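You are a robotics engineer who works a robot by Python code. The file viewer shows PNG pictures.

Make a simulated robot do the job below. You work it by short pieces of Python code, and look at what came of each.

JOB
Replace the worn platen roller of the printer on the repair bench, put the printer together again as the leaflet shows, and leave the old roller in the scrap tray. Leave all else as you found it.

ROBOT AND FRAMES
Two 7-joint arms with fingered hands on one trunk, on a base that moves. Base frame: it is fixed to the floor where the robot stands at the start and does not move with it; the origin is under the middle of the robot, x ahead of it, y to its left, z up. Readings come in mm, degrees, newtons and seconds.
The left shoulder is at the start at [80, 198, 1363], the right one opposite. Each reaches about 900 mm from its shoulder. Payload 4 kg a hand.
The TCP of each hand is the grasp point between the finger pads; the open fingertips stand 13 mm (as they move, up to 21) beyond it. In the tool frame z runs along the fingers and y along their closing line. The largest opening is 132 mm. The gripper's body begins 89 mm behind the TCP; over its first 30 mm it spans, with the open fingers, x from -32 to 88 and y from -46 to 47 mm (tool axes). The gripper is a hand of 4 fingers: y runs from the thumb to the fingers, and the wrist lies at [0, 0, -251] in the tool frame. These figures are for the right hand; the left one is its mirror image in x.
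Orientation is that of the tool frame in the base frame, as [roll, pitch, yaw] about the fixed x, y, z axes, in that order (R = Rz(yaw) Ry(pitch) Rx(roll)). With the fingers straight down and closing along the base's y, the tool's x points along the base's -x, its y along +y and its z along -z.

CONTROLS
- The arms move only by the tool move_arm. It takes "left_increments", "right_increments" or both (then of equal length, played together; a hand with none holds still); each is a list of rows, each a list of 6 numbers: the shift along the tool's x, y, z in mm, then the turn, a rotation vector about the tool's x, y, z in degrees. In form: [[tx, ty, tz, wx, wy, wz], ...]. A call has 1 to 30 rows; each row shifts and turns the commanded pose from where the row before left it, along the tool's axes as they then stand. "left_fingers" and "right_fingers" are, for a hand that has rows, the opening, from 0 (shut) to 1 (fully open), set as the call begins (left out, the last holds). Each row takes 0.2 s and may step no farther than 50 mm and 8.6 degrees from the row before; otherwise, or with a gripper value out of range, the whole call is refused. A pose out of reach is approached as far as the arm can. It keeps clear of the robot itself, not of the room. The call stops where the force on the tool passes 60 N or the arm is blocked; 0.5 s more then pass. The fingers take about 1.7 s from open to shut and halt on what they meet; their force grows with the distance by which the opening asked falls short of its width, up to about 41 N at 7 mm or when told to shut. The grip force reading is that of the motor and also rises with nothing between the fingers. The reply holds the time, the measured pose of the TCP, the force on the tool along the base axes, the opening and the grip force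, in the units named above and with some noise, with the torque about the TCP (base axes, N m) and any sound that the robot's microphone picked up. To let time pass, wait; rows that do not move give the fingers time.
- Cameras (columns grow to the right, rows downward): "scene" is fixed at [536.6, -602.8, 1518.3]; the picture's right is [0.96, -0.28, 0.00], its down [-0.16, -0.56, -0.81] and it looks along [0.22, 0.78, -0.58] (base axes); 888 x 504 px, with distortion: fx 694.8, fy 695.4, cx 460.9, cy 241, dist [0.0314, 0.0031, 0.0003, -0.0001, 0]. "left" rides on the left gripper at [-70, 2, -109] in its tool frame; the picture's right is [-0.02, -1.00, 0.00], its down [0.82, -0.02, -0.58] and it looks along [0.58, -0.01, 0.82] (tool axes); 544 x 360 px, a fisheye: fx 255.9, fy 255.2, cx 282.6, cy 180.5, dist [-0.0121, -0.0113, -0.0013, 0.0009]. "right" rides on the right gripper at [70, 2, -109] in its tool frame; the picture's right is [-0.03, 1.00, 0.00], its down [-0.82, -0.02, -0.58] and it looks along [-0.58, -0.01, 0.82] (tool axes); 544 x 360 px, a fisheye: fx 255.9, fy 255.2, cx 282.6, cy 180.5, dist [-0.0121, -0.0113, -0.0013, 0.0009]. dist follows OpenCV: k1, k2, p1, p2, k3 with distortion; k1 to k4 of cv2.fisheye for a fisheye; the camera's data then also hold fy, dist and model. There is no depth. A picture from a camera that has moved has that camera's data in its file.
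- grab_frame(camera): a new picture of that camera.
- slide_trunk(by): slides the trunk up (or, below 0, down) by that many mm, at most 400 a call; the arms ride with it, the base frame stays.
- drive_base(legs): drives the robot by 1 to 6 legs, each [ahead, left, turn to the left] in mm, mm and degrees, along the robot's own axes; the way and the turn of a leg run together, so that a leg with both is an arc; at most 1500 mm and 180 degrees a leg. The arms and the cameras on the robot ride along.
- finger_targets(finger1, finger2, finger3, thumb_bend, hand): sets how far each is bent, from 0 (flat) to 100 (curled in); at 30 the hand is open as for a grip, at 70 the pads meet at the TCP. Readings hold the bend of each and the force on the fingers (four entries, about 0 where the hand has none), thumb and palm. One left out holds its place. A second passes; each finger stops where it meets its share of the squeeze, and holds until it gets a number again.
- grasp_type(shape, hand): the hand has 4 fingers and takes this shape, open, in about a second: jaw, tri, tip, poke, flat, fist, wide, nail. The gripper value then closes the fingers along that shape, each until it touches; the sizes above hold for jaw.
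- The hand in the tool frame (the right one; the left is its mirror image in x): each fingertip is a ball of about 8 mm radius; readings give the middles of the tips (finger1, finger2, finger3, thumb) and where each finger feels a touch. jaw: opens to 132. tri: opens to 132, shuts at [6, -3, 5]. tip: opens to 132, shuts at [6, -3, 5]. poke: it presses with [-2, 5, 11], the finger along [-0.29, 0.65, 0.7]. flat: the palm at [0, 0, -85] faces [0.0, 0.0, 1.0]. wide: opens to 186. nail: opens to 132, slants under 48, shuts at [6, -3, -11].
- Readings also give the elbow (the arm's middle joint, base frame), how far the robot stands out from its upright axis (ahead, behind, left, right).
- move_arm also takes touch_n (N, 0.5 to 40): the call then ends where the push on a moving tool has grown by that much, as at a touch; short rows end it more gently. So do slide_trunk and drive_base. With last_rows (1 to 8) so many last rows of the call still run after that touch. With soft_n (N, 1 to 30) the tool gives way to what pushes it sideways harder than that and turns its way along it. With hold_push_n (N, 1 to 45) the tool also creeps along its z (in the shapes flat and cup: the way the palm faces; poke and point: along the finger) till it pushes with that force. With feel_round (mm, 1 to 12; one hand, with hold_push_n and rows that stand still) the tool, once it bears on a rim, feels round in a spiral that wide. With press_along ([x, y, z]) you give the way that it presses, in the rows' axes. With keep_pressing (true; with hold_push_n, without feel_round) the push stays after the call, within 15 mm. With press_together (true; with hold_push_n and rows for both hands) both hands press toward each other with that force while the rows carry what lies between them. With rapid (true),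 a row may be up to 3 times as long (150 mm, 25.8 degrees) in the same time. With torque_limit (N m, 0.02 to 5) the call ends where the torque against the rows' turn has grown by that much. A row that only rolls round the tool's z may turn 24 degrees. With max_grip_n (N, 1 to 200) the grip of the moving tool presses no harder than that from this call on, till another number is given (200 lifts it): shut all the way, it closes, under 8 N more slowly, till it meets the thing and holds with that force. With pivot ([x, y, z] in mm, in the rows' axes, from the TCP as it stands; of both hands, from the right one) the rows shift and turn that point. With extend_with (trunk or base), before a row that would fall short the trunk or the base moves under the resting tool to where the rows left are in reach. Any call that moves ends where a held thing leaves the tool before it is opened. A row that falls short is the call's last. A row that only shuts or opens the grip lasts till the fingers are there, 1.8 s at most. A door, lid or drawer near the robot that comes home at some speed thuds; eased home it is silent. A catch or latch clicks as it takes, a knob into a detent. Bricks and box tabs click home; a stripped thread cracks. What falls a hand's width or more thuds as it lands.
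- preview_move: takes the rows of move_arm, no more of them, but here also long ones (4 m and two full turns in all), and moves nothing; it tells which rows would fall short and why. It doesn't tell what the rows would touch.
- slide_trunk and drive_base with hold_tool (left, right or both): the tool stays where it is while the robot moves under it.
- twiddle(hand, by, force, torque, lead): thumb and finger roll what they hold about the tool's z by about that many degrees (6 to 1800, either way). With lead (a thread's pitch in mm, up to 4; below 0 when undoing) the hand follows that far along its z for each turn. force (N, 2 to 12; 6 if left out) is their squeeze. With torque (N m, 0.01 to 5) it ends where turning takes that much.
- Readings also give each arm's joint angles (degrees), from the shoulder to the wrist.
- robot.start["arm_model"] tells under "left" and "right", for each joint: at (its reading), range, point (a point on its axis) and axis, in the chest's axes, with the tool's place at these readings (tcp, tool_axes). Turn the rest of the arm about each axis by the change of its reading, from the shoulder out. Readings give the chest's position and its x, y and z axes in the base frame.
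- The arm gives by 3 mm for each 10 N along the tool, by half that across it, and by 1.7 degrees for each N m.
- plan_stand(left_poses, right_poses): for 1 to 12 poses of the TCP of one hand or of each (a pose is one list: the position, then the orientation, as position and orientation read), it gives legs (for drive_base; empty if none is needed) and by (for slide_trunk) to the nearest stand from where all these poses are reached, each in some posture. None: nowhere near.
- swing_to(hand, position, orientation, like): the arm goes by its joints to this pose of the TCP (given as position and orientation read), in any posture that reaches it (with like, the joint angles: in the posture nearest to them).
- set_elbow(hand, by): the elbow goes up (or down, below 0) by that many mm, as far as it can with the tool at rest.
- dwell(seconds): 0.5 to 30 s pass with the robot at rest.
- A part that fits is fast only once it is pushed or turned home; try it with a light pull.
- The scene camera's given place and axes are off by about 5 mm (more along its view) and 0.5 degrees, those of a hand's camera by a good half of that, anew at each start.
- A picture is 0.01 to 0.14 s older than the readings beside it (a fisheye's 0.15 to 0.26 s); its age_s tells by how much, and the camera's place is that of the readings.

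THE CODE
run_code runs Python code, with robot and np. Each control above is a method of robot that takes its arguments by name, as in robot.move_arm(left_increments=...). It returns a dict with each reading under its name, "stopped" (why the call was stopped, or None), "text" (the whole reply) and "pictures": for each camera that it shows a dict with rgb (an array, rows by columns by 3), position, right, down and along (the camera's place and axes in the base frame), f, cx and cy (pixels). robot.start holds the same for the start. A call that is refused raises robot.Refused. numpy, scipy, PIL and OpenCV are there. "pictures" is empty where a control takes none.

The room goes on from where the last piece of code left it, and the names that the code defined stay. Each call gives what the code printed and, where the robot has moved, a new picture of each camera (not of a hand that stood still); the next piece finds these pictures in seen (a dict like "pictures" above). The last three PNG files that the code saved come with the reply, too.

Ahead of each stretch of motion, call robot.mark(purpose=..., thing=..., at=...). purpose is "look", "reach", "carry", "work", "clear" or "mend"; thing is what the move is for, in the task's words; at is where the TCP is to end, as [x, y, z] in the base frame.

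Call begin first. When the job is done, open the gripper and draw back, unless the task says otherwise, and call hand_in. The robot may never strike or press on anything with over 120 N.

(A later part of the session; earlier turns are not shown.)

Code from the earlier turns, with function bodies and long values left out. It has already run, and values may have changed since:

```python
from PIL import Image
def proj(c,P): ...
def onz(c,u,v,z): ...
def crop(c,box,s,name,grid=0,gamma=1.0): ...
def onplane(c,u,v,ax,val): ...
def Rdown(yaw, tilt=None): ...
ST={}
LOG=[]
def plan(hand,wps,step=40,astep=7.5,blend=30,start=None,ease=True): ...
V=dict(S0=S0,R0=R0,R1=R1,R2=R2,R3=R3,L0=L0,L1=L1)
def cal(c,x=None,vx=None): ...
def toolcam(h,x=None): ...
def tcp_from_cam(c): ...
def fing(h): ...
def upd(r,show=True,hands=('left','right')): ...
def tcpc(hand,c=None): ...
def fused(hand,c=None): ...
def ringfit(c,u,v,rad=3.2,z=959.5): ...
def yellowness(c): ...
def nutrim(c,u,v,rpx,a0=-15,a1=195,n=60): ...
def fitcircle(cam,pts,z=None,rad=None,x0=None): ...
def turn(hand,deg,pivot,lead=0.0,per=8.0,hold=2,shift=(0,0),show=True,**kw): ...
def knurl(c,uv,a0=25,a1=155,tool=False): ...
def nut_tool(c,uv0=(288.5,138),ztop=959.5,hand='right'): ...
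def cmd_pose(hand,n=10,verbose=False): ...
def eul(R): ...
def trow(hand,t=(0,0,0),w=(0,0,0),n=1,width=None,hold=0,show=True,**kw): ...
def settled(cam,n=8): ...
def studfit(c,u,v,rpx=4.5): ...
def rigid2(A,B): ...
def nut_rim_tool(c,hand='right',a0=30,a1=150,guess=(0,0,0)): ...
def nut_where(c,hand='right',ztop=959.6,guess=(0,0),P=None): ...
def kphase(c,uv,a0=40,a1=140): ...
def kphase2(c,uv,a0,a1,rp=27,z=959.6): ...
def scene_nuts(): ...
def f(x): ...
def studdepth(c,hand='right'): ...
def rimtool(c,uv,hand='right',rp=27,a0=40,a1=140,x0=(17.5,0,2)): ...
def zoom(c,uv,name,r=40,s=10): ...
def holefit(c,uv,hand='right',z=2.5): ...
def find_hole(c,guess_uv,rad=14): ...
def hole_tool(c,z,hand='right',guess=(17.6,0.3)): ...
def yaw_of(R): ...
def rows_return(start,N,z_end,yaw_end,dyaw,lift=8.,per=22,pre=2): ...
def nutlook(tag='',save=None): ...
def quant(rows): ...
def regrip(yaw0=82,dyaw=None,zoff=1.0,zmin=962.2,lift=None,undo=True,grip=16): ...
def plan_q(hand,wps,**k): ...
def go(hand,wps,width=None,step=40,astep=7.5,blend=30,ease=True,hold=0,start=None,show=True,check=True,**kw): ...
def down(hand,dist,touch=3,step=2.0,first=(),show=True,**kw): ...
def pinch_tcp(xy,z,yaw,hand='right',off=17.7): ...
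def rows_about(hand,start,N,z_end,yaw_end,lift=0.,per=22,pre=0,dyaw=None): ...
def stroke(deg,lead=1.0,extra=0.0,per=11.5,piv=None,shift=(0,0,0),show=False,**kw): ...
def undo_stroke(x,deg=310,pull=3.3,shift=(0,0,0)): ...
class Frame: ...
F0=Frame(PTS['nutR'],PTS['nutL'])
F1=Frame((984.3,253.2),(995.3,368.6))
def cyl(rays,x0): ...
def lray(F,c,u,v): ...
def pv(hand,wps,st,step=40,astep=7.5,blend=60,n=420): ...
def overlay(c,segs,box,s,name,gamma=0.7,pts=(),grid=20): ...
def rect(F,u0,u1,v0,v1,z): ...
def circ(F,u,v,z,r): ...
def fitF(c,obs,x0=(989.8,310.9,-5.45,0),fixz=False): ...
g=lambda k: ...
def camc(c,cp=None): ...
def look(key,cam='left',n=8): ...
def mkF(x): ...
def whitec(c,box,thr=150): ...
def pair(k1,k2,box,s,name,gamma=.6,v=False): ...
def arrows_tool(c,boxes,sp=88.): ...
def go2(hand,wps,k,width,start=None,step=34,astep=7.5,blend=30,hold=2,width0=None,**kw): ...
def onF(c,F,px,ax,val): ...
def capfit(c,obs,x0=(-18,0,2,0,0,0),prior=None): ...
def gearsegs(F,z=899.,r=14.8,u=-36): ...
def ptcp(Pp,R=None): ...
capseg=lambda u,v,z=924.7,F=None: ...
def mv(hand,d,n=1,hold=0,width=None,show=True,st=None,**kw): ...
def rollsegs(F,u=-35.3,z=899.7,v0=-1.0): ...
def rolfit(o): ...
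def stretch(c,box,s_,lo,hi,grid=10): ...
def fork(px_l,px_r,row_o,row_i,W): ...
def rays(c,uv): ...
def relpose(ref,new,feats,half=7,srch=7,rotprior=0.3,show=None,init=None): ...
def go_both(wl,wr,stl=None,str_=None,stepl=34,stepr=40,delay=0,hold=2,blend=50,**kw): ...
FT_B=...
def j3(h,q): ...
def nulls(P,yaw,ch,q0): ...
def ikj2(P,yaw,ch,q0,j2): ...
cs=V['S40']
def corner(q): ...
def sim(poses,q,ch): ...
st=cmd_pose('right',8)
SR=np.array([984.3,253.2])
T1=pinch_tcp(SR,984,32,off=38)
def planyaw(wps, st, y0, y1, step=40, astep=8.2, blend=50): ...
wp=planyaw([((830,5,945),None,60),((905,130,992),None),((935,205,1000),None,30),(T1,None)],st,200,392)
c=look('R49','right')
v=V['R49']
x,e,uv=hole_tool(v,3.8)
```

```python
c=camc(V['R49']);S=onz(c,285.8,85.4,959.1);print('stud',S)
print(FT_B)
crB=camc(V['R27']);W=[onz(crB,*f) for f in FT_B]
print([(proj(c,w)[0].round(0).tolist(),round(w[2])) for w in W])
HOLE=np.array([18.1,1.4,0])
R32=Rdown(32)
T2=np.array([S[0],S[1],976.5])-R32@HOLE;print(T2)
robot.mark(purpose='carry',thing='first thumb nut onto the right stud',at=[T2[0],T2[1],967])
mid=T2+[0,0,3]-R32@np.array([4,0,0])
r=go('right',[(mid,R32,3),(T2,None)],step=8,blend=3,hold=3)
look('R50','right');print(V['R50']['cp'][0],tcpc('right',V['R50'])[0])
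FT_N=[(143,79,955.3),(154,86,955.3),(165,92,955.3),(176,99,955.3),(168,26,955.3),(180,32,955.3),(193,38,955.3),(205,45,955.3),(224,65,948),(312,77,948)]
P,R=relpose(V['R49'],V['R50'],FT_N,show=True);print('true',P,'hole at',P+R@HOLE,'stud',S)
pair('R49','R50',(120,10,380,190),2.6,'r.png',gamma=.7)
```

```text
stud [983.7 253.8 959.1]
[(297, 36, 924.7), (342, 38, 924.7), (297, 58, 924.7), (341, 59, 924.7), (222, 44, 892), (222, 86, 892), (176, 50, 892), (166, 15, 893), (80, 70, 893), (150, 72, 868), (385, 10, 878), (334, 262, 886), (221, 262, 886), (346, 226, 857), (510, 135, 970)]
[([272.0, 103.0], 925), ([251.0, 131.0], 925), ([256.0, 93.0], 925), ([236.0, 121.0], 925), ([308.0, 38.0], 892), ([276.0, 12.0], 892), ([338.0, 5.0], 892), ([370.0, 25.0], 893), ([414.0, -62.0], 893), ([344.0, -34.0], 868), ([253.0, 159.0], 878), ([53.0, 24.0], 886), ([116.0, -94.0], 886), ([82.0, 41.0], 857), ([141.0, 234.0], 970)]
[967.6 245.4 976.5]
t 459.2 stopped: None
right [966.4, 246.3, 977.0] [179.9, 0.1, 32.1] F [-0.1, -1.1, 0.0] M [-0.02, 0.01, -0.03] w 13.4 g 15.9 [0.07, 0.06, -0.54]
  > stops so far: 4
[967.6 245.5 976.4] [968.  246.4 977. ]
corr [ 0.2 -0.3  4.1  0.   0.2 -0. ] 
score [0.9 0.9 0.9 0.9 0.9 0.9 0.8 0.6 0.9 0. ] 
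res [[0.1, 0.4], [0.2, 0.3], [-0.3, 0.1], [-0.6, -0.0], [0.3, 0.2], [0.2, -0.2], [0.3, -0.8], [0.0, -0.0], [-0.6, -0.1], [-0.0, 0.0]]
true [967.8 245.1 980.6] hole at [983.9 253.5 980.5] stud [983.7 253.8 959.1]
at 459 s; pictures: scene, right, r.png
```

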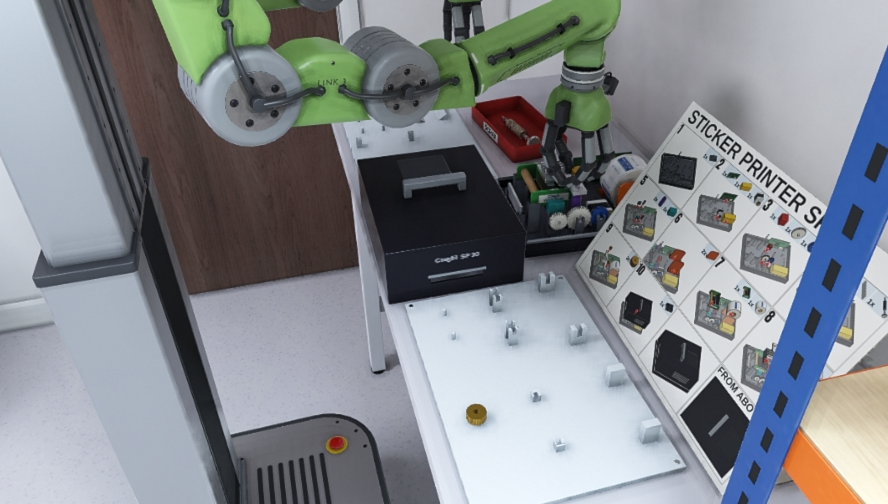

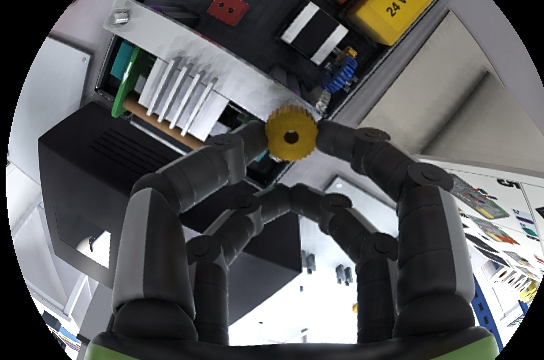

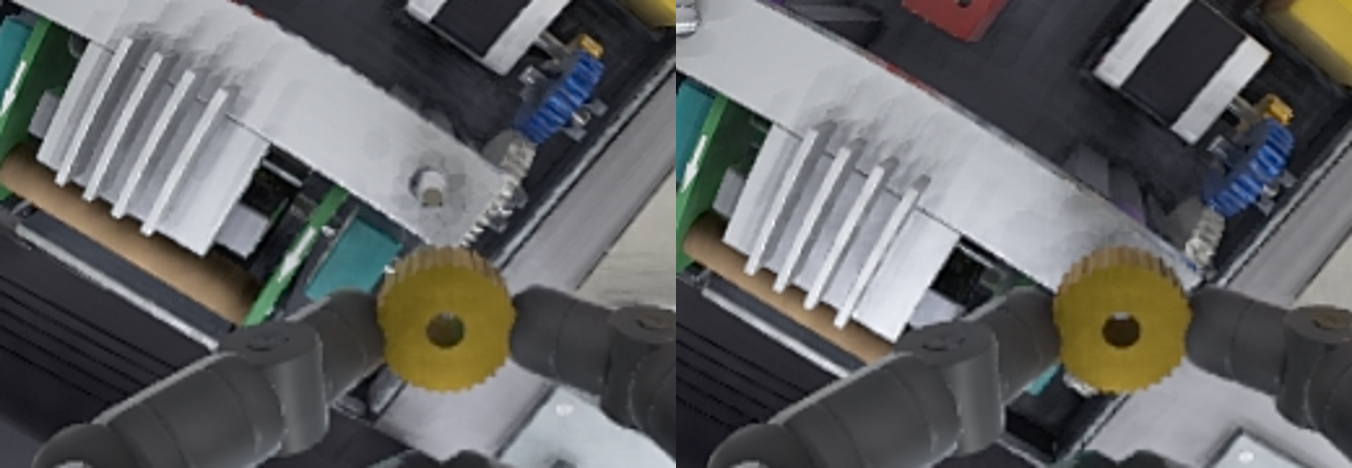

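```python
FT_N=[(143,79,955.3),(154,86,955.3),(165,92,955.3),(176,99,955.3),(168,26,955.3),(180,32,955.3),(193,38,955.3),(224,65,948),(310,37,892),(278,13,892),(385,17,893),(346,27,900),(124,19,924.7),(110,47,924.7),(84,43,858.5),(90,37,858.5),(107,108,943),(86,123,943),(111,88,935)]
P,R=relpose(V['R49'],V['R50'],FT_N,show=True);print('true',P,'hole at',P+R@HOLE,'stud',S)
P,R=relpose(V['R49'],V['R50'],FT_N[4:],show=True,rotprior=0.1);print('true',P,'hole at',P+R@HOLE,'stud',S)
print(tcpc('right',V['R49'])[0],tcpc('right',V['R50'])[0])
```

```text
corr [-0.7  0.4  1.6 -0.   0.2  0.2] 
score [0.9 0.9 0.9 0.9 0.9 0.8 0.8 0.9 1.  1.  0.8 0.9 0.  0.9 1.  1.  0.  0.  0.8] 
res [[-0.4, 0.9], [-0.2, 0.7], [-0.4, 0.9], [-0.5, 0.9], [0.2, -0.5], [1.3, -1.7], [0.4, -0.4], [0.3, 0.3], [-0.8, -0.6], [-0.9, -0.2], [0.1, -0.6], [-0.2, 2.0], [0.0, -0.0], [0.9, -0.2], [0.2, 0.0], [0.3, 0.0], [0.0, 0.0], [0.0, 0.0], [0.1, -0.1]]
true [966.9 245.9 978. ] hole at [983.  254.3 978. ] stud [983.7 253.8 959.1]
corr [-0.6  0.4  0.8  0.   0.2  0.1] 
score [0.9 0.9 0.8 0.9 1.  1.  0.8 0.9 0.  0.9 1.  1.  0.  0.  0.8] 
res [[0.1, -0.6], [0.2, -0.5], [0.0, -0.3], [0.2, 1.0], [-0.8, -0.3], [-0.8, -0.1], [0.3, -0.1], [-0.0, 2.1], [0.0, -0.0], [0.3, 0.3], [0.0, 0.2], [0.0, 0.3], [0.0, 0.0], [-0.0, 0.0], [-0.5, 0.3]]
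true [967.  245.9 977.2] hole at [983.1 254.3 977.2] stud [983.7 253.8 959.1]
[952.2 231.9 984.4] [968.  246.4 977. ]
at 459 s; pictures: none, as the robot has not moved
```

```python
t=R32.T@np.array([0.5,-0.4,0])
rows=[[round(t[0],1),round(t[1],1),1.5,0,0,0]]+[[0,0,1.5,0,0,0]]*7
r=upd(robot.move_arm(right_increments=rows,touch_n=2.5),True,('right',))
look('R51','right');print(V['R51']['cp'][0],tcpc('right',V['R51'])[0],ST['right_finger forces'])
P,R=relpose(V['R49'],V['R51'],FT_N,show=False);print('true',P,'hole at',P+R@HOLE,'stud',S)
print(hole_tool(V['R51'],3.8)[0])
pair('R50','R51',(240,90,340,180),6,'r.png',gamma=.7)
```

```text
t 461.1 stopped: None
right [965.6, 244.5, 964.3] [179.9, 0.1, 32.1] F [-0.8, -0.2, -1.1] M [0.01, 0.03, -0.03] w 13.4 g 16.0 
  > stops so far: 4
[968.2 245.  964.5] [967.2 244.3 963.7] [14.3, 0.1, 0.0, 0.0, 14.4, 0.0]
true [967.3 244.6 966.7] hole at [983.4 253.1 966.6] stud [983.7 253.8 959.1]
[18.   1.3  3.3]
at 461 s; pictures: scene, right, r.png
```

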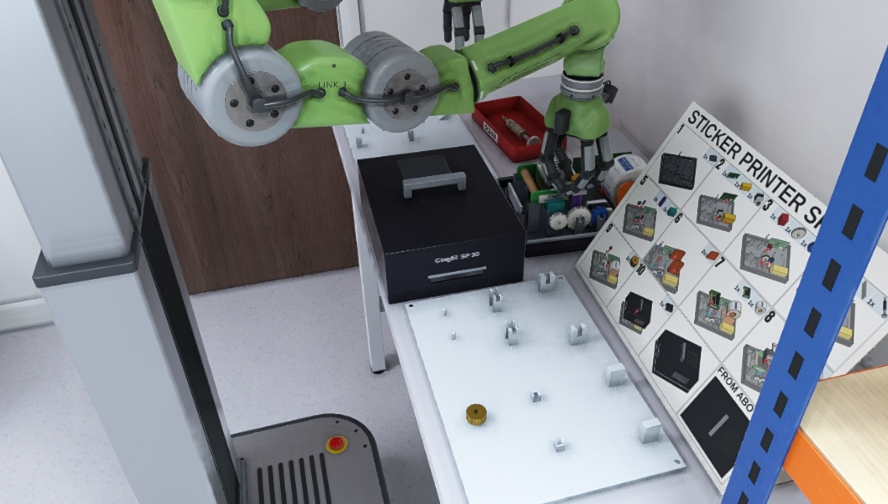

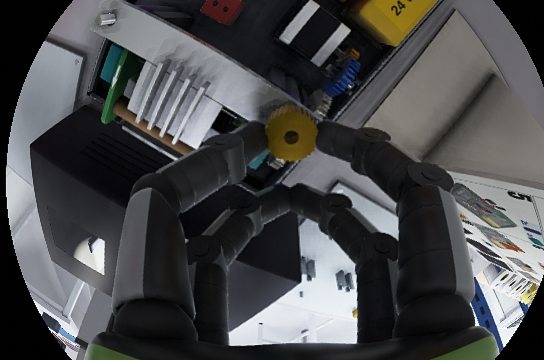

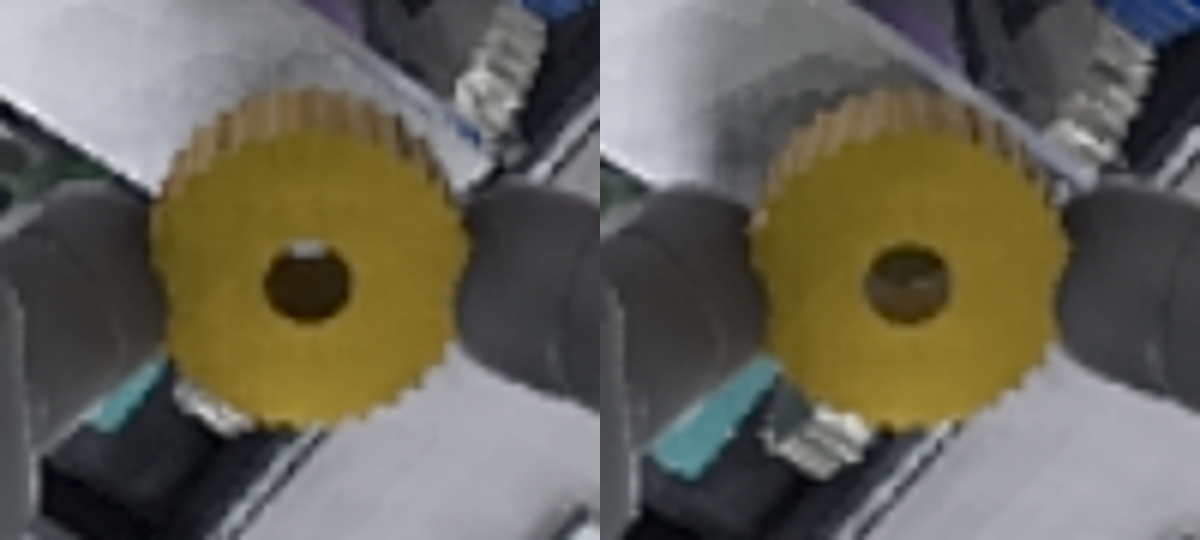

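```python
def meanF(n=20,hand='right'):
    F=[];M=[];P=[]
    for i in range(n):
        r=robot.grab_frame(camera=hand)
        if hand+'_wrist_force' not in r: return None
        F.append(r[hand+'_wrist_force']);M.append(r[hand+'_moment']);P.append(r[hand+'_position'])
    return np.mean(F,0).round(2),np.mean(M,0).round(3).tolist(),np.mean(P,0).round(2),np.std(F,0)
print(meanF())
Image.fromarray(np.hstack([stretch(V['R51'],(279,125,303,149),24,20,130,grid=4)])).save('r.png')
print(holefit(V['R51'],(291.1,136.9),z=3.8))
for i in (53,54,74,75,52,73): print(LOG[i]['right_position'],LOG[i]['right_wrist_force'],LOG[i].get('right_mean force'),LOG[i]['right_fingertips'][0])
```

```text
None
([17.99, 1.31, 3.3], 0.4, -0.07)
[969.1, 245.6, 968.3] [-0.2, -0.5, -0.7] [-1.22, -0.54, -0.74] [17.6, 17.5, 6.3]
[969.3, 243.8, 981.1] [-0.5, 0.3, -0.6] None [17.6, 17.5, 6.3]
[981.7, 360.1, 968.6] [-0.4, 0.2, -1.1] [-1.41, 0.62, -0.4] [17.3, 18.0, 5.8]
[980.9, 359.1, 981.1] [0.8, -0.1, -0.1] None [17.3, 18.0, 5.8]
[981.3, 235.7, 962.2] [0.1, -1.0, -1.0] [0.17, -0.33, 0.07] [17.3, 18.5, 4.8]
[992.4, 351.1, 963.3] [0.3, 0.0, 0.5] [0.0, 0.0, 0.15] [18.0, 18.0, 3.1]
at 461 s; pictures: r.png
```

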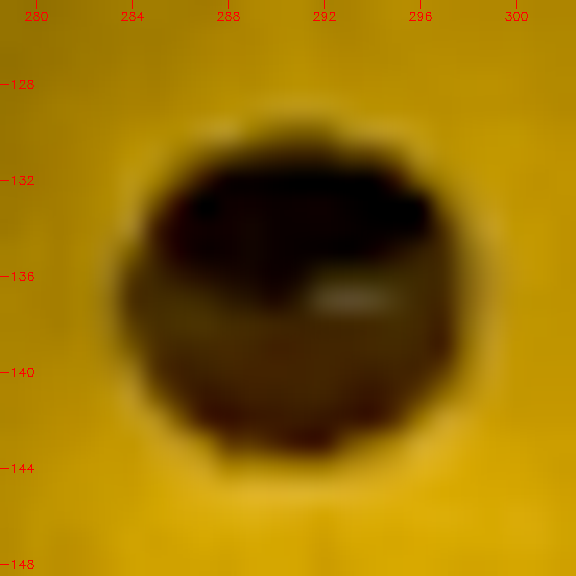

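```python
robot.mark(purpose='work',thing='screw the first thumb nut on',at=[968,245,962])
r=upd(robot.move_arm(right_increments=[[0,0,0.6,0,0,0]]*3+[[0]*6]*3,touch_n=2.5),True,('right',))
look('R52','right');print(V['R52']['cp'][0],tcpc('right',V['R52'])[0],ST['right_finger forces'],ST['right_fingertips'])
P,R=relpose(V['R49'],V['R52'],FT_N,show=False);print('true',P,'hole at',P+R@HOLE,'stud',S)
print(hole_tool(V['R52'],3.8)[0])
Image.fromarray(np.hstack([stretch(V[k],(279,125,303,149),24,20,130,grid=4) for k in('R51','R52')])).save('r.png')
```

```text
t 462.1 stopped: stopped in row 3 (right hand): the force on the tool changed by as much as was asked; the commanded pose now lies on the row's line, as far along as the tool got
right [965.8, 244.5, 964.0] [179.9, 0.0, 32.1] F [-3.0, -0.3, 1.3] M [0.01, -0.01, -0.01] w 13.4 g 16.3 
  > stops so far: 4
[968.2 244.9 963.9] [967.3 244.3 963.4] [13.9, 0.0, 0.0, 0.0, 15.2, 0.0] [[18.1, 17.7, 4.2], [-17.5, 4.9, 4.3], [-18.6, -4.6, 3.8], [18.4, -16.3, 4.1]]
true [967.4 244.5 965.1] hole at [983.5 252.9 965. ] stud [983.7 253.8 959.1]
[17.5  1.3  3.3]
at 462 s; pictures: scene, r.png
```

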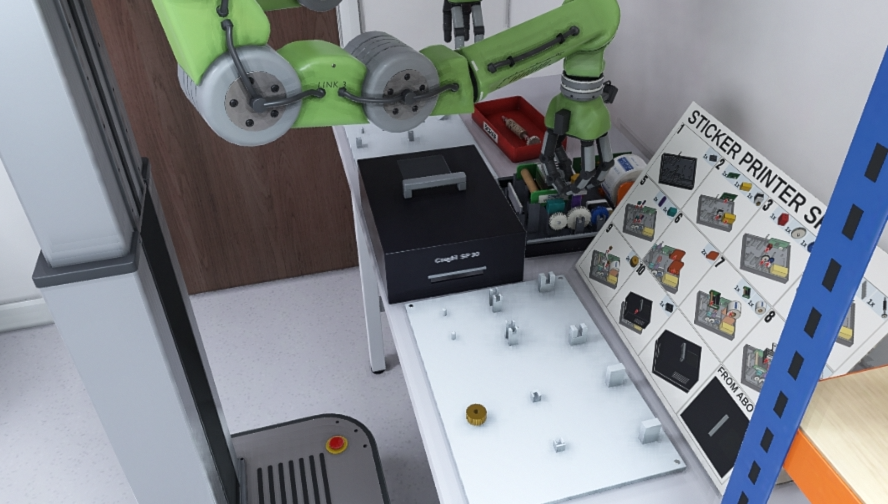

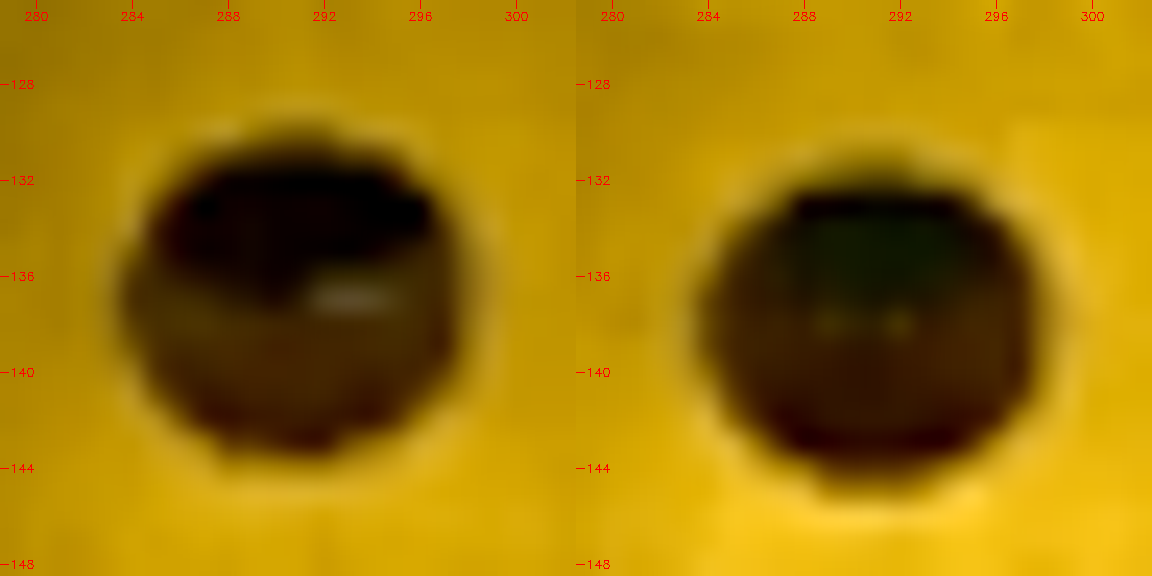

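```python
NUT=dict(xy=np.array([984.2,253.4]),top=963.5,turned=0.,base=959.6)
r=stroke(310,lead=1.0,extra=0.2,piv=[18.3,1.3,0],shift=(-0.5,0,0),show=True,torque_limit=0.16)
print(ST['right_joint angles'])
c,x,PC=nutlook(' after stroke 1',save='r.png')
```

```text
t 468.6 stopped: None
right [980.1, 235.9, 962.3] [179.6, 0.1, 81.9] F [0.6, -0.7, 2.6] M [0.04, 0.0, -0.03] w 13.3 g 16.2 [0.06, -1.35, 1.97]
  > stops so far: 4
[-14.9, 24.8, 15.6, 69.2, 125.2, 140.8, 148.3]
 after stroke 1 hole [19.09, 1.95, 3.24] z -0.2 rim [18.7, 1.9, 0.7] depth -2.29 | cmdN [984.7, 254.2, 962.9] measN [984.2, 253.2, 963.3] F [0.1, -1.4, 2.0] Mz -0.016 ff [14.7, 0.1, 0.1, 0.0, 14.9, 0.0]
at 469 s; pictures: scene, right, r.png
```

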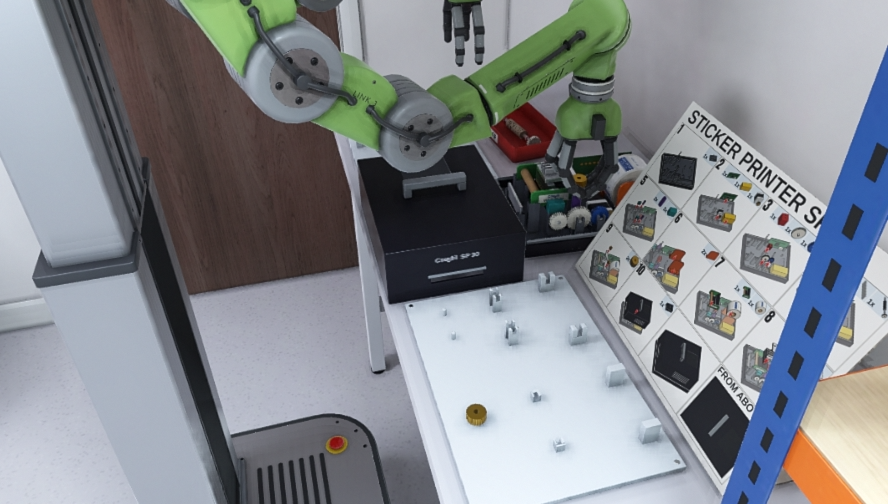

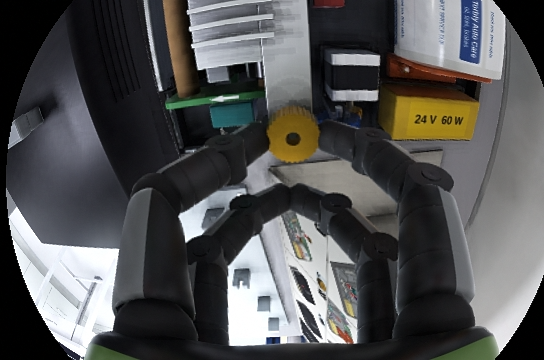

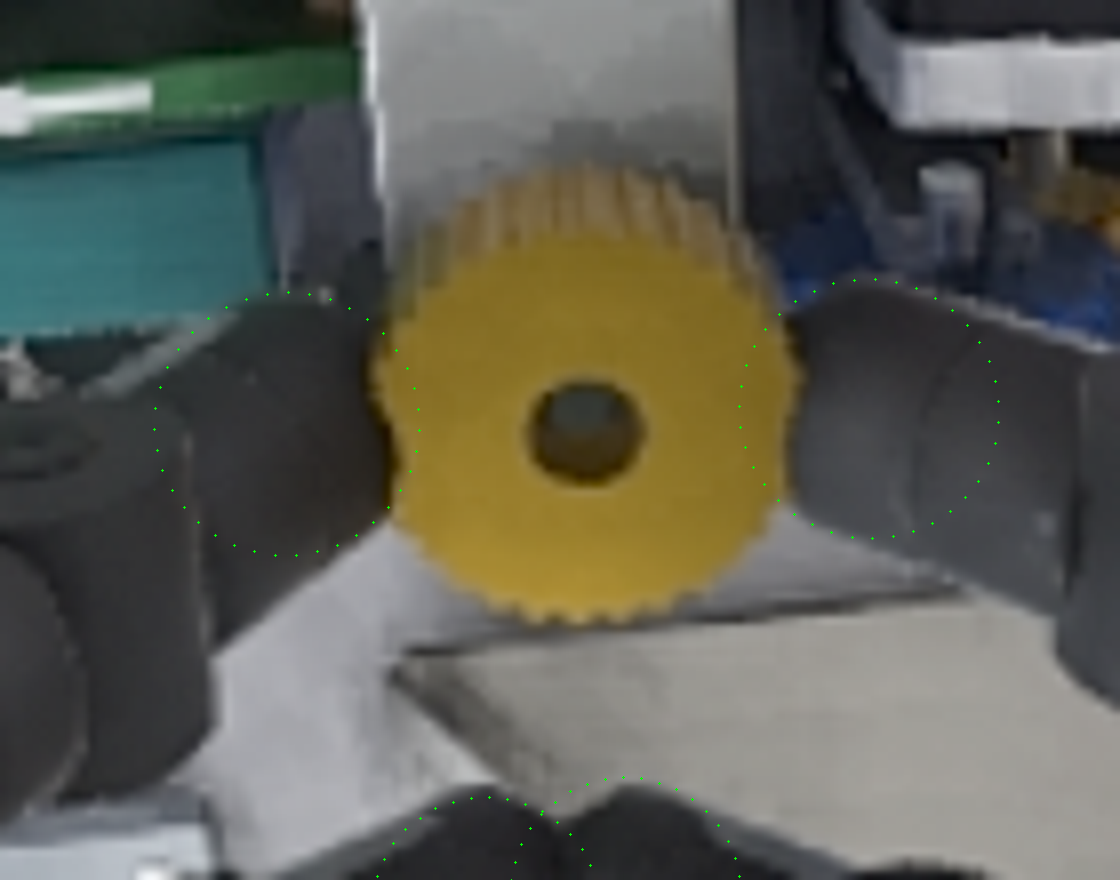

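```python
def cycle(yaw0,deg,grip=16,tl=0.16,per=11.5,lift=None,save='r.png'):
    x=regrip(yaw0=yaw0,undo=False,grip=grip,lift=lift)
    y0=yaw_of(cmd_pose('right',6)[1])
    r=stroke(deg,lead=1.0,piv=[x[0],x[1],0],show=True,torque_limit=tl,per=per)
    y1=yaw_of(cmd_pose('right',6)[1]);d=(y0-y1)%360
    NUT['turned']+=d;NUT['top']-=d/360
    print('turned',round(d),'total',round(NUT['turned']),'top',round(NUT['top'],2))
    c,x,PC=nutlook(' after stroke',save=save)
    return r,c
NUT['turned']=310;NUT['top']=963.5-310/360;NUT['xy']=np.array([984.4,253.6])
robot.mark(purpose='work',thing='screw the first thumb nut on',at=[981,236,962])
r,c=cycle(32,310)
```

```text
open hole [17.77, -0.08, 3.33] z 1.8 rim [19.5, -0.2, -1.5] depth -1.42 | cmdN [984.2, 253.9, 963.6] measN [983.2, 253.2, 964.7] F [0.2, 0.1, 0.1] Mz 0.009 ff [0.0, 0.1, 0.0, 0.0, 0.0, 0.0]
 grip hole [17.73, 0.04, 3.25] z 1.7 rim [16.5, 0.1, 3.5] depth -0.73 | cmdN [984.1, 253.8, 963.7] measN [983.1, 253.5, 964.4] F [-0.1, 0.2, 0.1] Mz -0.012 ff [14.3, 0.0, 0.1, 0.0, 14.4, 0.0]
t 483.3 stopped: None
right [981.9, 235.5, 963.2] [-179.9, 0.2, 82.1] F [1.1, -0.8, 0.2] M [-0.02, 0.01, 0.05] w 12.3 g 16.0 [0.2, -0.82, -0.23]
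  > stops so far: 4
turned 310 total 620 top 961.78
 after stroke hole [18.09, 0.64, 3.27] z 0.9 rim [16.6, 0.6, 3.5] depth 3.23 | cmdN [984.9, 254.2, 962.8] measN [985.5, 252.6, 962.0] F [0.2, -0.8, -0.2] Mz 0.072 ff [14.6, 0.1, 0.1, 0.1, 14.3, 0.1]
at 483 s; pictures: scene, r.png
```

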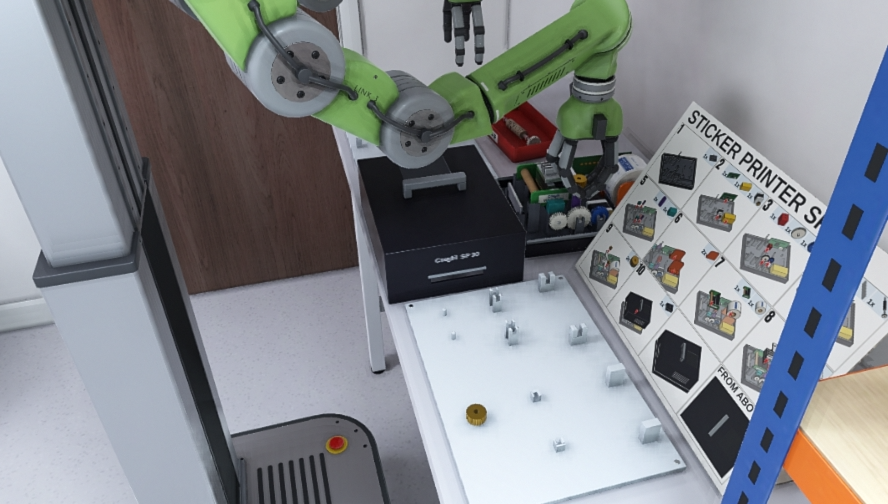

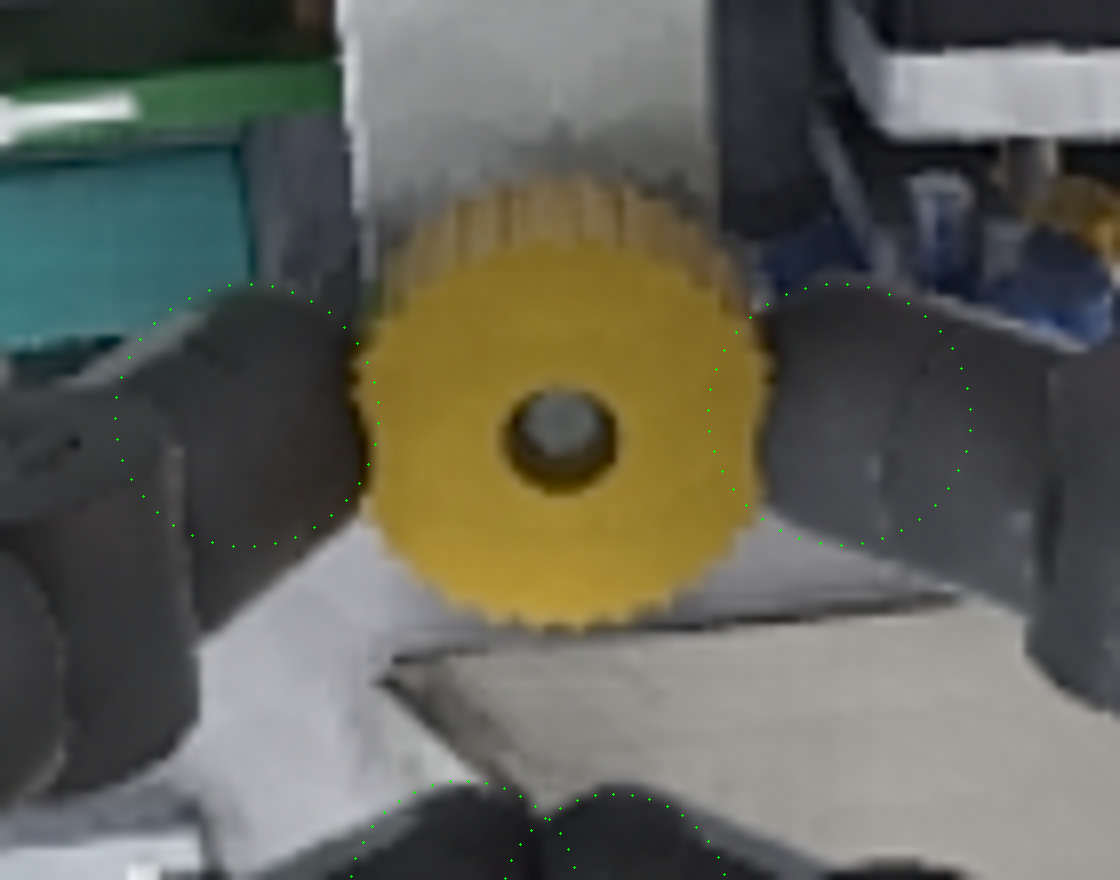

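```python
r,c=cycle(32,310)
```

```text
open hole [17.91, 0.5, 3.34] z 0.7 rim [16.9, 0.4, 2.4] depth 3.01 | cmdN [984.5, 253.7, 962.7] measN [983.9, 252.9, 961.7] F [-0.0, 0.2, 0.0] Mz 0.042 ff [0.0, 0.1, 0.0, 0.1, 0.0, 0.0]
 grip hole [18.29, 0.87, 3.29] z 0.2 rim [16.4, 0.9, 3.3] depth 3.23 | cmdN [985.1, 253.5, 962.7] measN [983.1, 254.7, 960.7] F [-0.1, -0.1, 0.2] Mz -0.016 ff [13.2, 0.0, 0.0, 0.1, 13.8, 0.1]
t 498.4 stopped: None
right [982.1, 234.6, 962.2] [179.9, 0.2, 82.1] F [-1.4, -0.3, -0.3] M [-0.04, -0.02, 0.07] w 12.8 g 16.1 [-1.49, 0.04, 0.15]
  > stops so far: 4
turned 310 total 930 top 960.92
 after stroke hole [17.67, 0.31, 3.31] z 1.3 rim [18.3, 0.2, 0.4] depth 1.73 | cmdN [984.4, 252.9, 961.9] measN [984.4, 252.1, 962.1] F [-1.5, 0.0, 0.2] Mz 0.046 ff [13.2, 0.0, 0.0, 0.0, 14.4, 0.0]
at 498 s; pictures: scene, r.png
```

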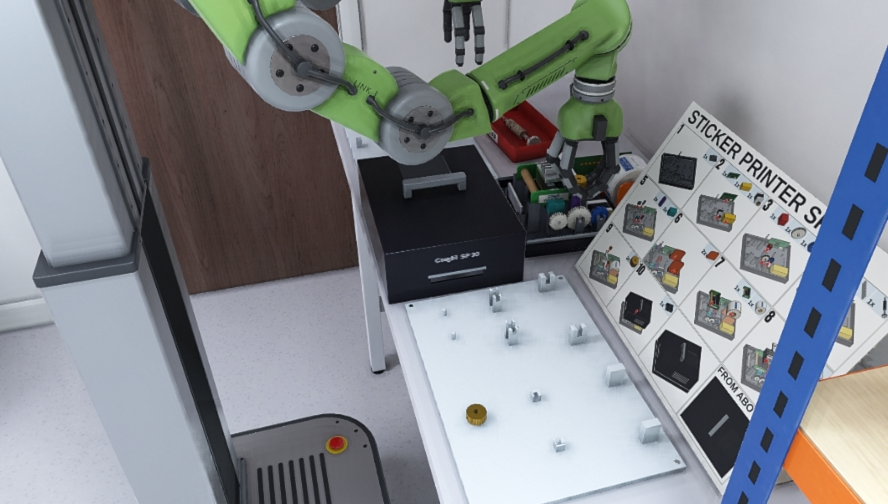

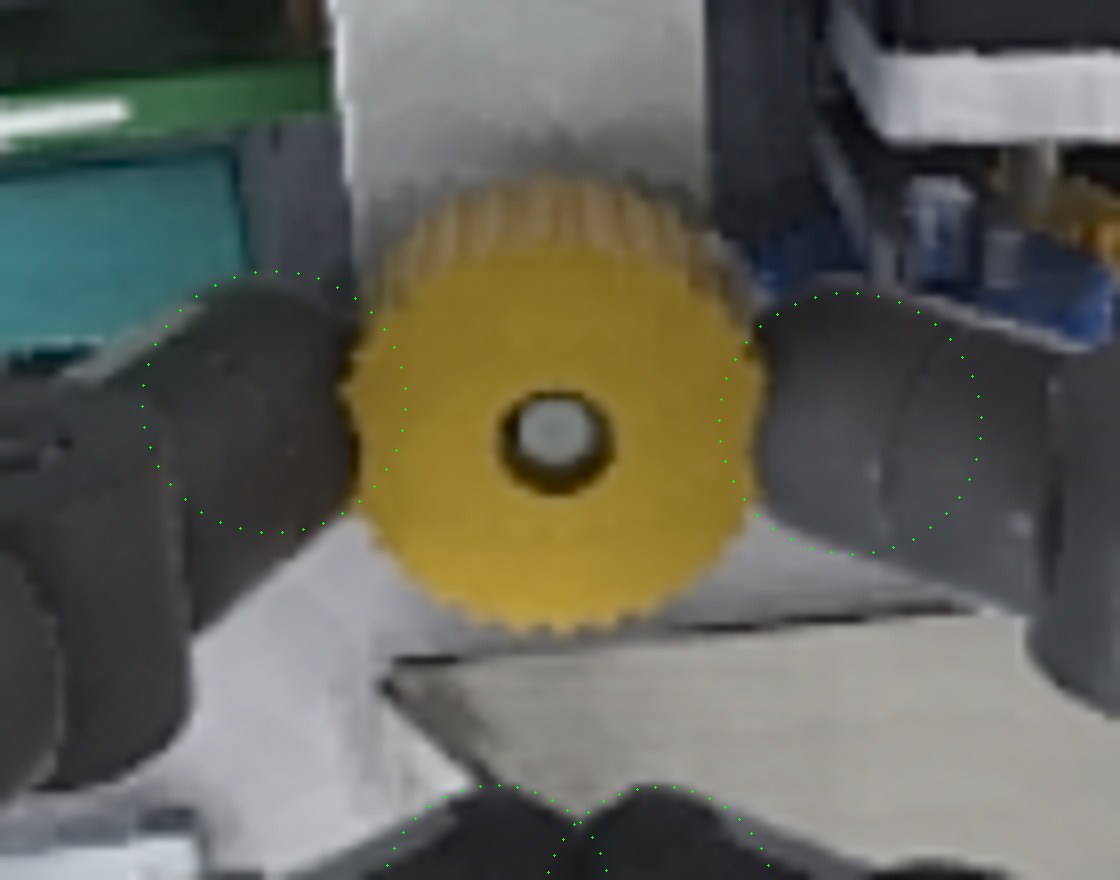

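```python
def cycle(yaw0,deg,grip=16,tl=0.16,per=11.5,lift=None,save='r.png',zmin=962.6,lead=1.0):
    x=regrip(yaw0=yaw0,undo=False,grip=grip,lift=lift,zmin=zmin)
    y0=yaw_of(cmd_pose('right',6)[1])
    r=stroke(deg,lead=lead,piv=[x[0],x[1],0],show=True,torque_limit=tl,per=per)
    y1=yaw_of(cmd_pose('right',6)[1]);d=(y0-y1)%360
    NUT['turned']+=d;NUT['top']=max(NUT['base'],NUT['top']-d/360)
    print('turned',round(d),'total',round(NUT['turned']),'top',round(NUT['top'],2))
    c,x,PC=nutlook(' after stroke',save=save)
    return r,c
r,c=cycle(32,310,grip=20,tl=0.16)
```

```text
open hole [17.81, -0.19, 3.27] z 2.5 rim [17.1, -0.2, 3.5] depth 1.58 | cmdN [984.4, 254.0, 962.6] measN [983.5, 253.9, 963.6] F [0.2, -0.0, -0.1] Mz -0.007 ff [0.1, 0.0, 0.0, 0.0, 0.1, 0.1]
 grip hole [18.56, -0.23, 3.26] z 2.4 rim [18.8, -0.3, 1.9] depth 1.76 | cmdN [985.1, 254.5, 962.5] measN [983.8, 254.0, 963.4] F [-0.1, -0.2, -0.2] Mz -0.014 ff [9.9, 0.1, 0.0, 0.0, 9.4, 0.1]
t 513.3 stopped: None
right [982.2, 236.2, 960.5] [179.8, 0.0, 81.7] F [0.6, -2.9, 1.0] M [0.01, 0.04, 0.07] w 14.1 g 19.7 [0.77, -2.59, 0.09]
  > stops so far: 4
turned 310 total 1240 top 960.06
 after stroke hole [17.43, -0.37, 3.23] z 2.0 rim [18.6, -0.3, 0.3] depth 0.99 | cmdN [984.7, 253.4, 961.8] measN [985.7, 254.4, 961.9] F [0.8, -2.6, 0.1] Mz 0.086 ff [17.6, 0.1, 0.1, 0.0, 17.6, 0.1]
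at 513 s; pictures: scene, r.png
```

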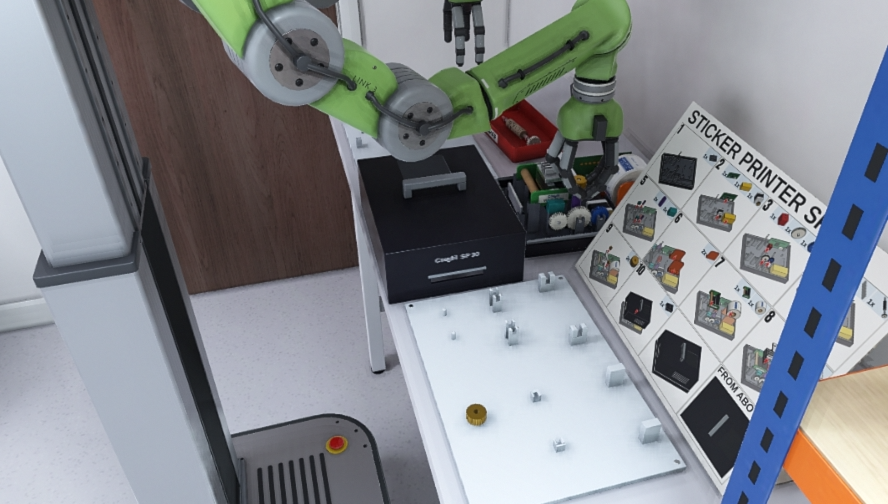

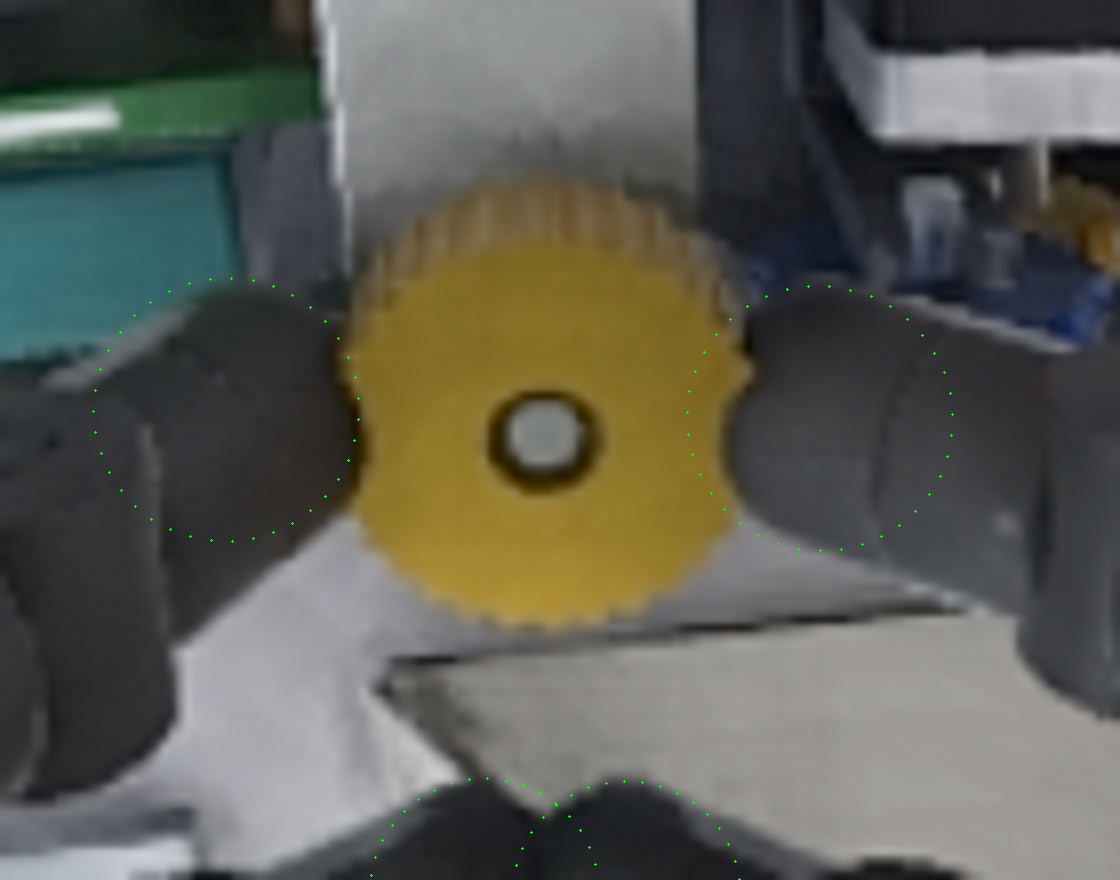

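```python
NUT['xy']=np.array([984.4,253.6])
r,c=cycle(12,290,grip=23,tl=0.18,zmin=962.4,lead=0.7,per=10.5)
print(ST['right_moment'],ST['right_wrist_force'],ST.get('right_mean force'))
```

```text
open hole [17.03, -1.2, 3.28] z 2.2 rim [18.0, -1.2, 0.8] depth 1.03 | cmdN [983.6, 254.9, 962.3] measN [983.3, 255.3, 961.7] F [0.3, 0.0, -0.3] Mz -0.017 ff [0.1, 0.0, 0.0, 0.1, 0.0, 0.1]
 grip hole [16.56, -0.24, 3.34] z 2.1 rim [17.6, -0.3, 0.4] depth 1.2 | cmdN [982.8, 254.4, 962.3] measN [982.9, 253.8, 961.4] F [0.0, -0.3, 0.0] Mz 0.003 ff [20.7, 0.1, 0.0, 0.1, 21.0, 0.0]
t 528.2 stopped: stopped in row 30 (right hand): the held thing left the tool; the commanded pose is now the measured one
right [982.4, 244.9, 964.2] [179.9, -0.5, 89.9] F [2.2, 7.0, 0.2] M [0.02, -0.01, 0.03] w 0.0 g 23.4 
  > stops so far: 4
turned 282 total 1522 top 959.6
 after stroke hole [14.68, 5.53, 5.54] z 3.3 rim None depth 7.34 | cmdN [987.9, 256.9, 963.2] measN [987.9, 257.7, 962.4] F [2.2, 7.0, 0.2] Mz 0.024 ff [0.0, 0.1, 0.0, 0.0, 0.0, 0.1]
[0.02, -0.01, 0.03] [2.2, 7.0, 0.2] None
at 528 s; pictures: scene, right, r.png
```

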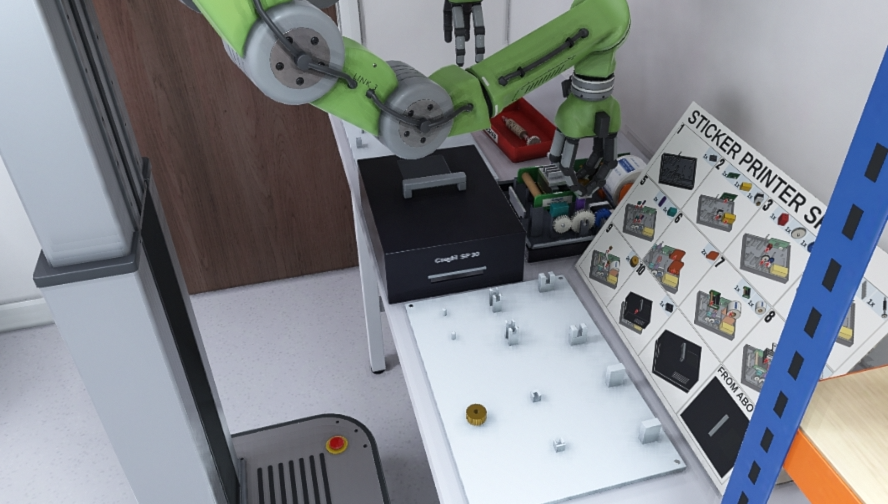

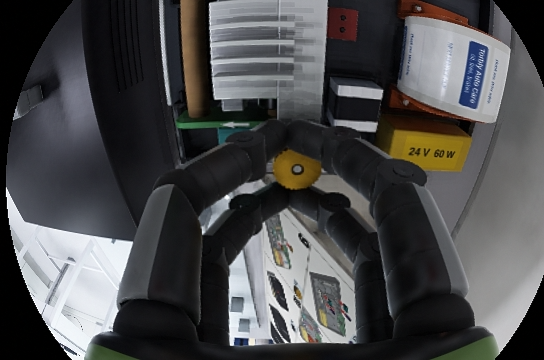

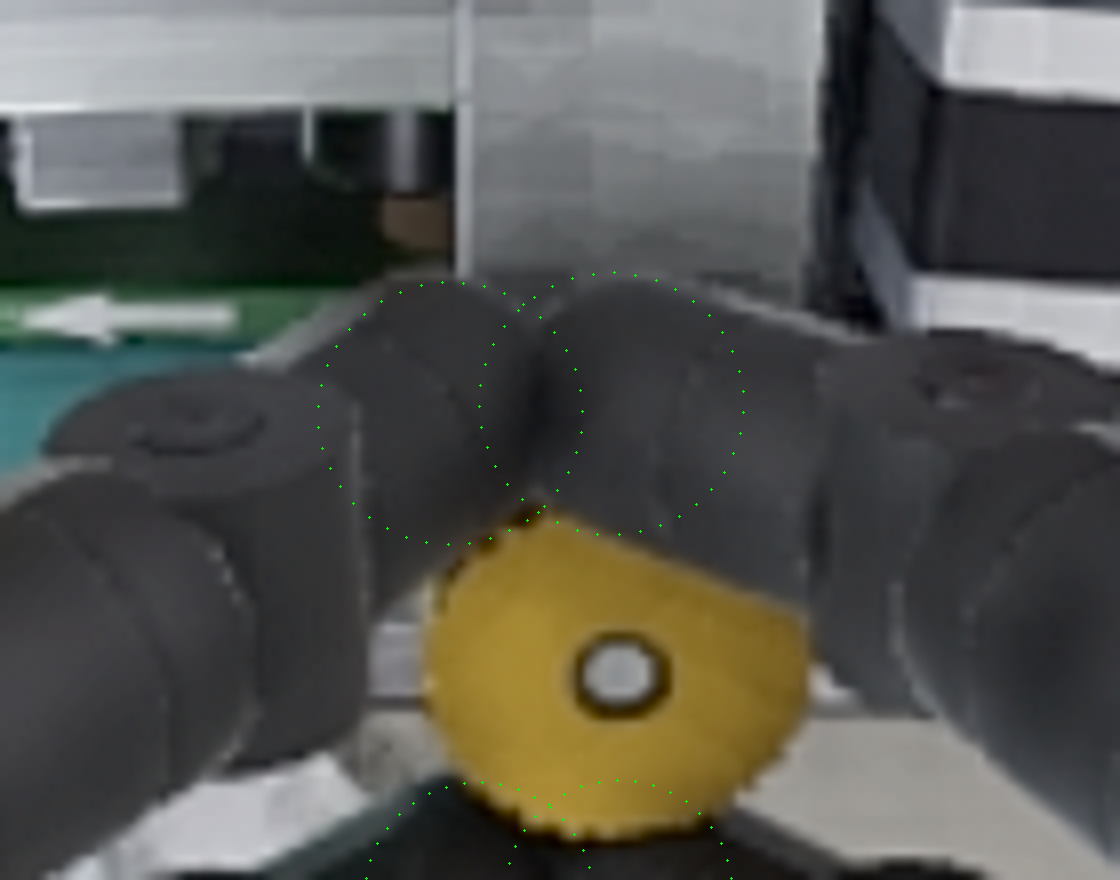

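```python
V['S41']=settled('scene',8);c=look('R53','right');print(V['R53']['cp'][0],yaw_of(V['R53']['cp'][1]),tcpc('right',V['R53'])[0])
pair('S40','S41',(470,120,670,290),3.4,'s.png',gamma=.6)
crop(V['R53'],(0,0,544,360),2.2,'r.png',grid=20,gamma=.6)
print('nut',onz(c,297.3,169.0,959.6),onplane(toolcam('right'),297.3,169.0,2,3.5))
print(LOG[-1]['text'][-1300:])
print(F0.o,F0.yaw,F1.o,F1.yaw)
```

```text
[982.4 242.2 963.1] 90.13678102146697 [982.3 243.  962.2]
nut [986.9 242.7 959.6] [0.4 4.4 3.5]
]
left_moment: [-0.07, 0.01, -0.02]
left_width: 105.5
left_grip_force: 0.1
left_shape: tip
left_bend: [38.0, 38.0, 38.0, 38.0]
left_finger forces: [0.1, 0.0, 0.1, 0.0, 0.0, 0.1]
left_fingertips: [[-18.2, 61.2, 5.1], [18.5, 61.9, 5.0], [18.0, -61.1, 4.4], [-17.8, -60.5, 5.4]]
left_joint angles: [20.4, -6.2, 75.6, 39.3, 53.3, -139.1, -62.4]
left_elbow: [630.5, 553.2, 1232.3]
right_position: [982.4, 244.9, 964.2]
right_orientation: [179.9, -0.5, 89.9]
right_wrist_force: [2.2, 7.0, 0.2]
right_moment: [0.02, -0.01, 0.03]
right_width: 0.0
right_grip_force: 23.4
right_shape: jaw
right_bend: [72.0, 71.0, 71.0, 70.0]
right_finger forces: [0.0, 0.1, 0.0, 0.0, 0.0, 0.1]
right_fingertips: [[18.3, 3.7, 5.4], [-18.2, 4.5, 5.0], [-18.2, -5.1, 5.0], [18.0, -5.8, 5.0]]
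right_joint angles: [-15.4, 25.8, 13.6, 67.1, 130.4, 134.8, 145.4]
right_elbow: [686.8, 157.5, 1167.0]
right joints allow a turn about the tool's z of: [20.0, -330.0]
trunk travel left (down, up): [-832.0, 8.0]
robot x, y, heading: [406.2, 300.8, 0.2]
stands out: [635.0, 275.0, 435.0, 280.0]
chest position: [411.7, 303.6, 1422.1]
chest axes: [[1.0, -0.0004, -0.0029], [0.0004, 1.0, -0.0011], [0.0029, 0.0011, 1.0]]
stops so far: 4
stopped in row 30 (right hand): the held thing left the tool; the commanded pose is now the measured one
[1001.7  306.7    0. ] -1.0770672520794073 [989.8 310.9   0. ] -5.445018035698834
at 528 s; pictures: scene, s.png, r.png
```

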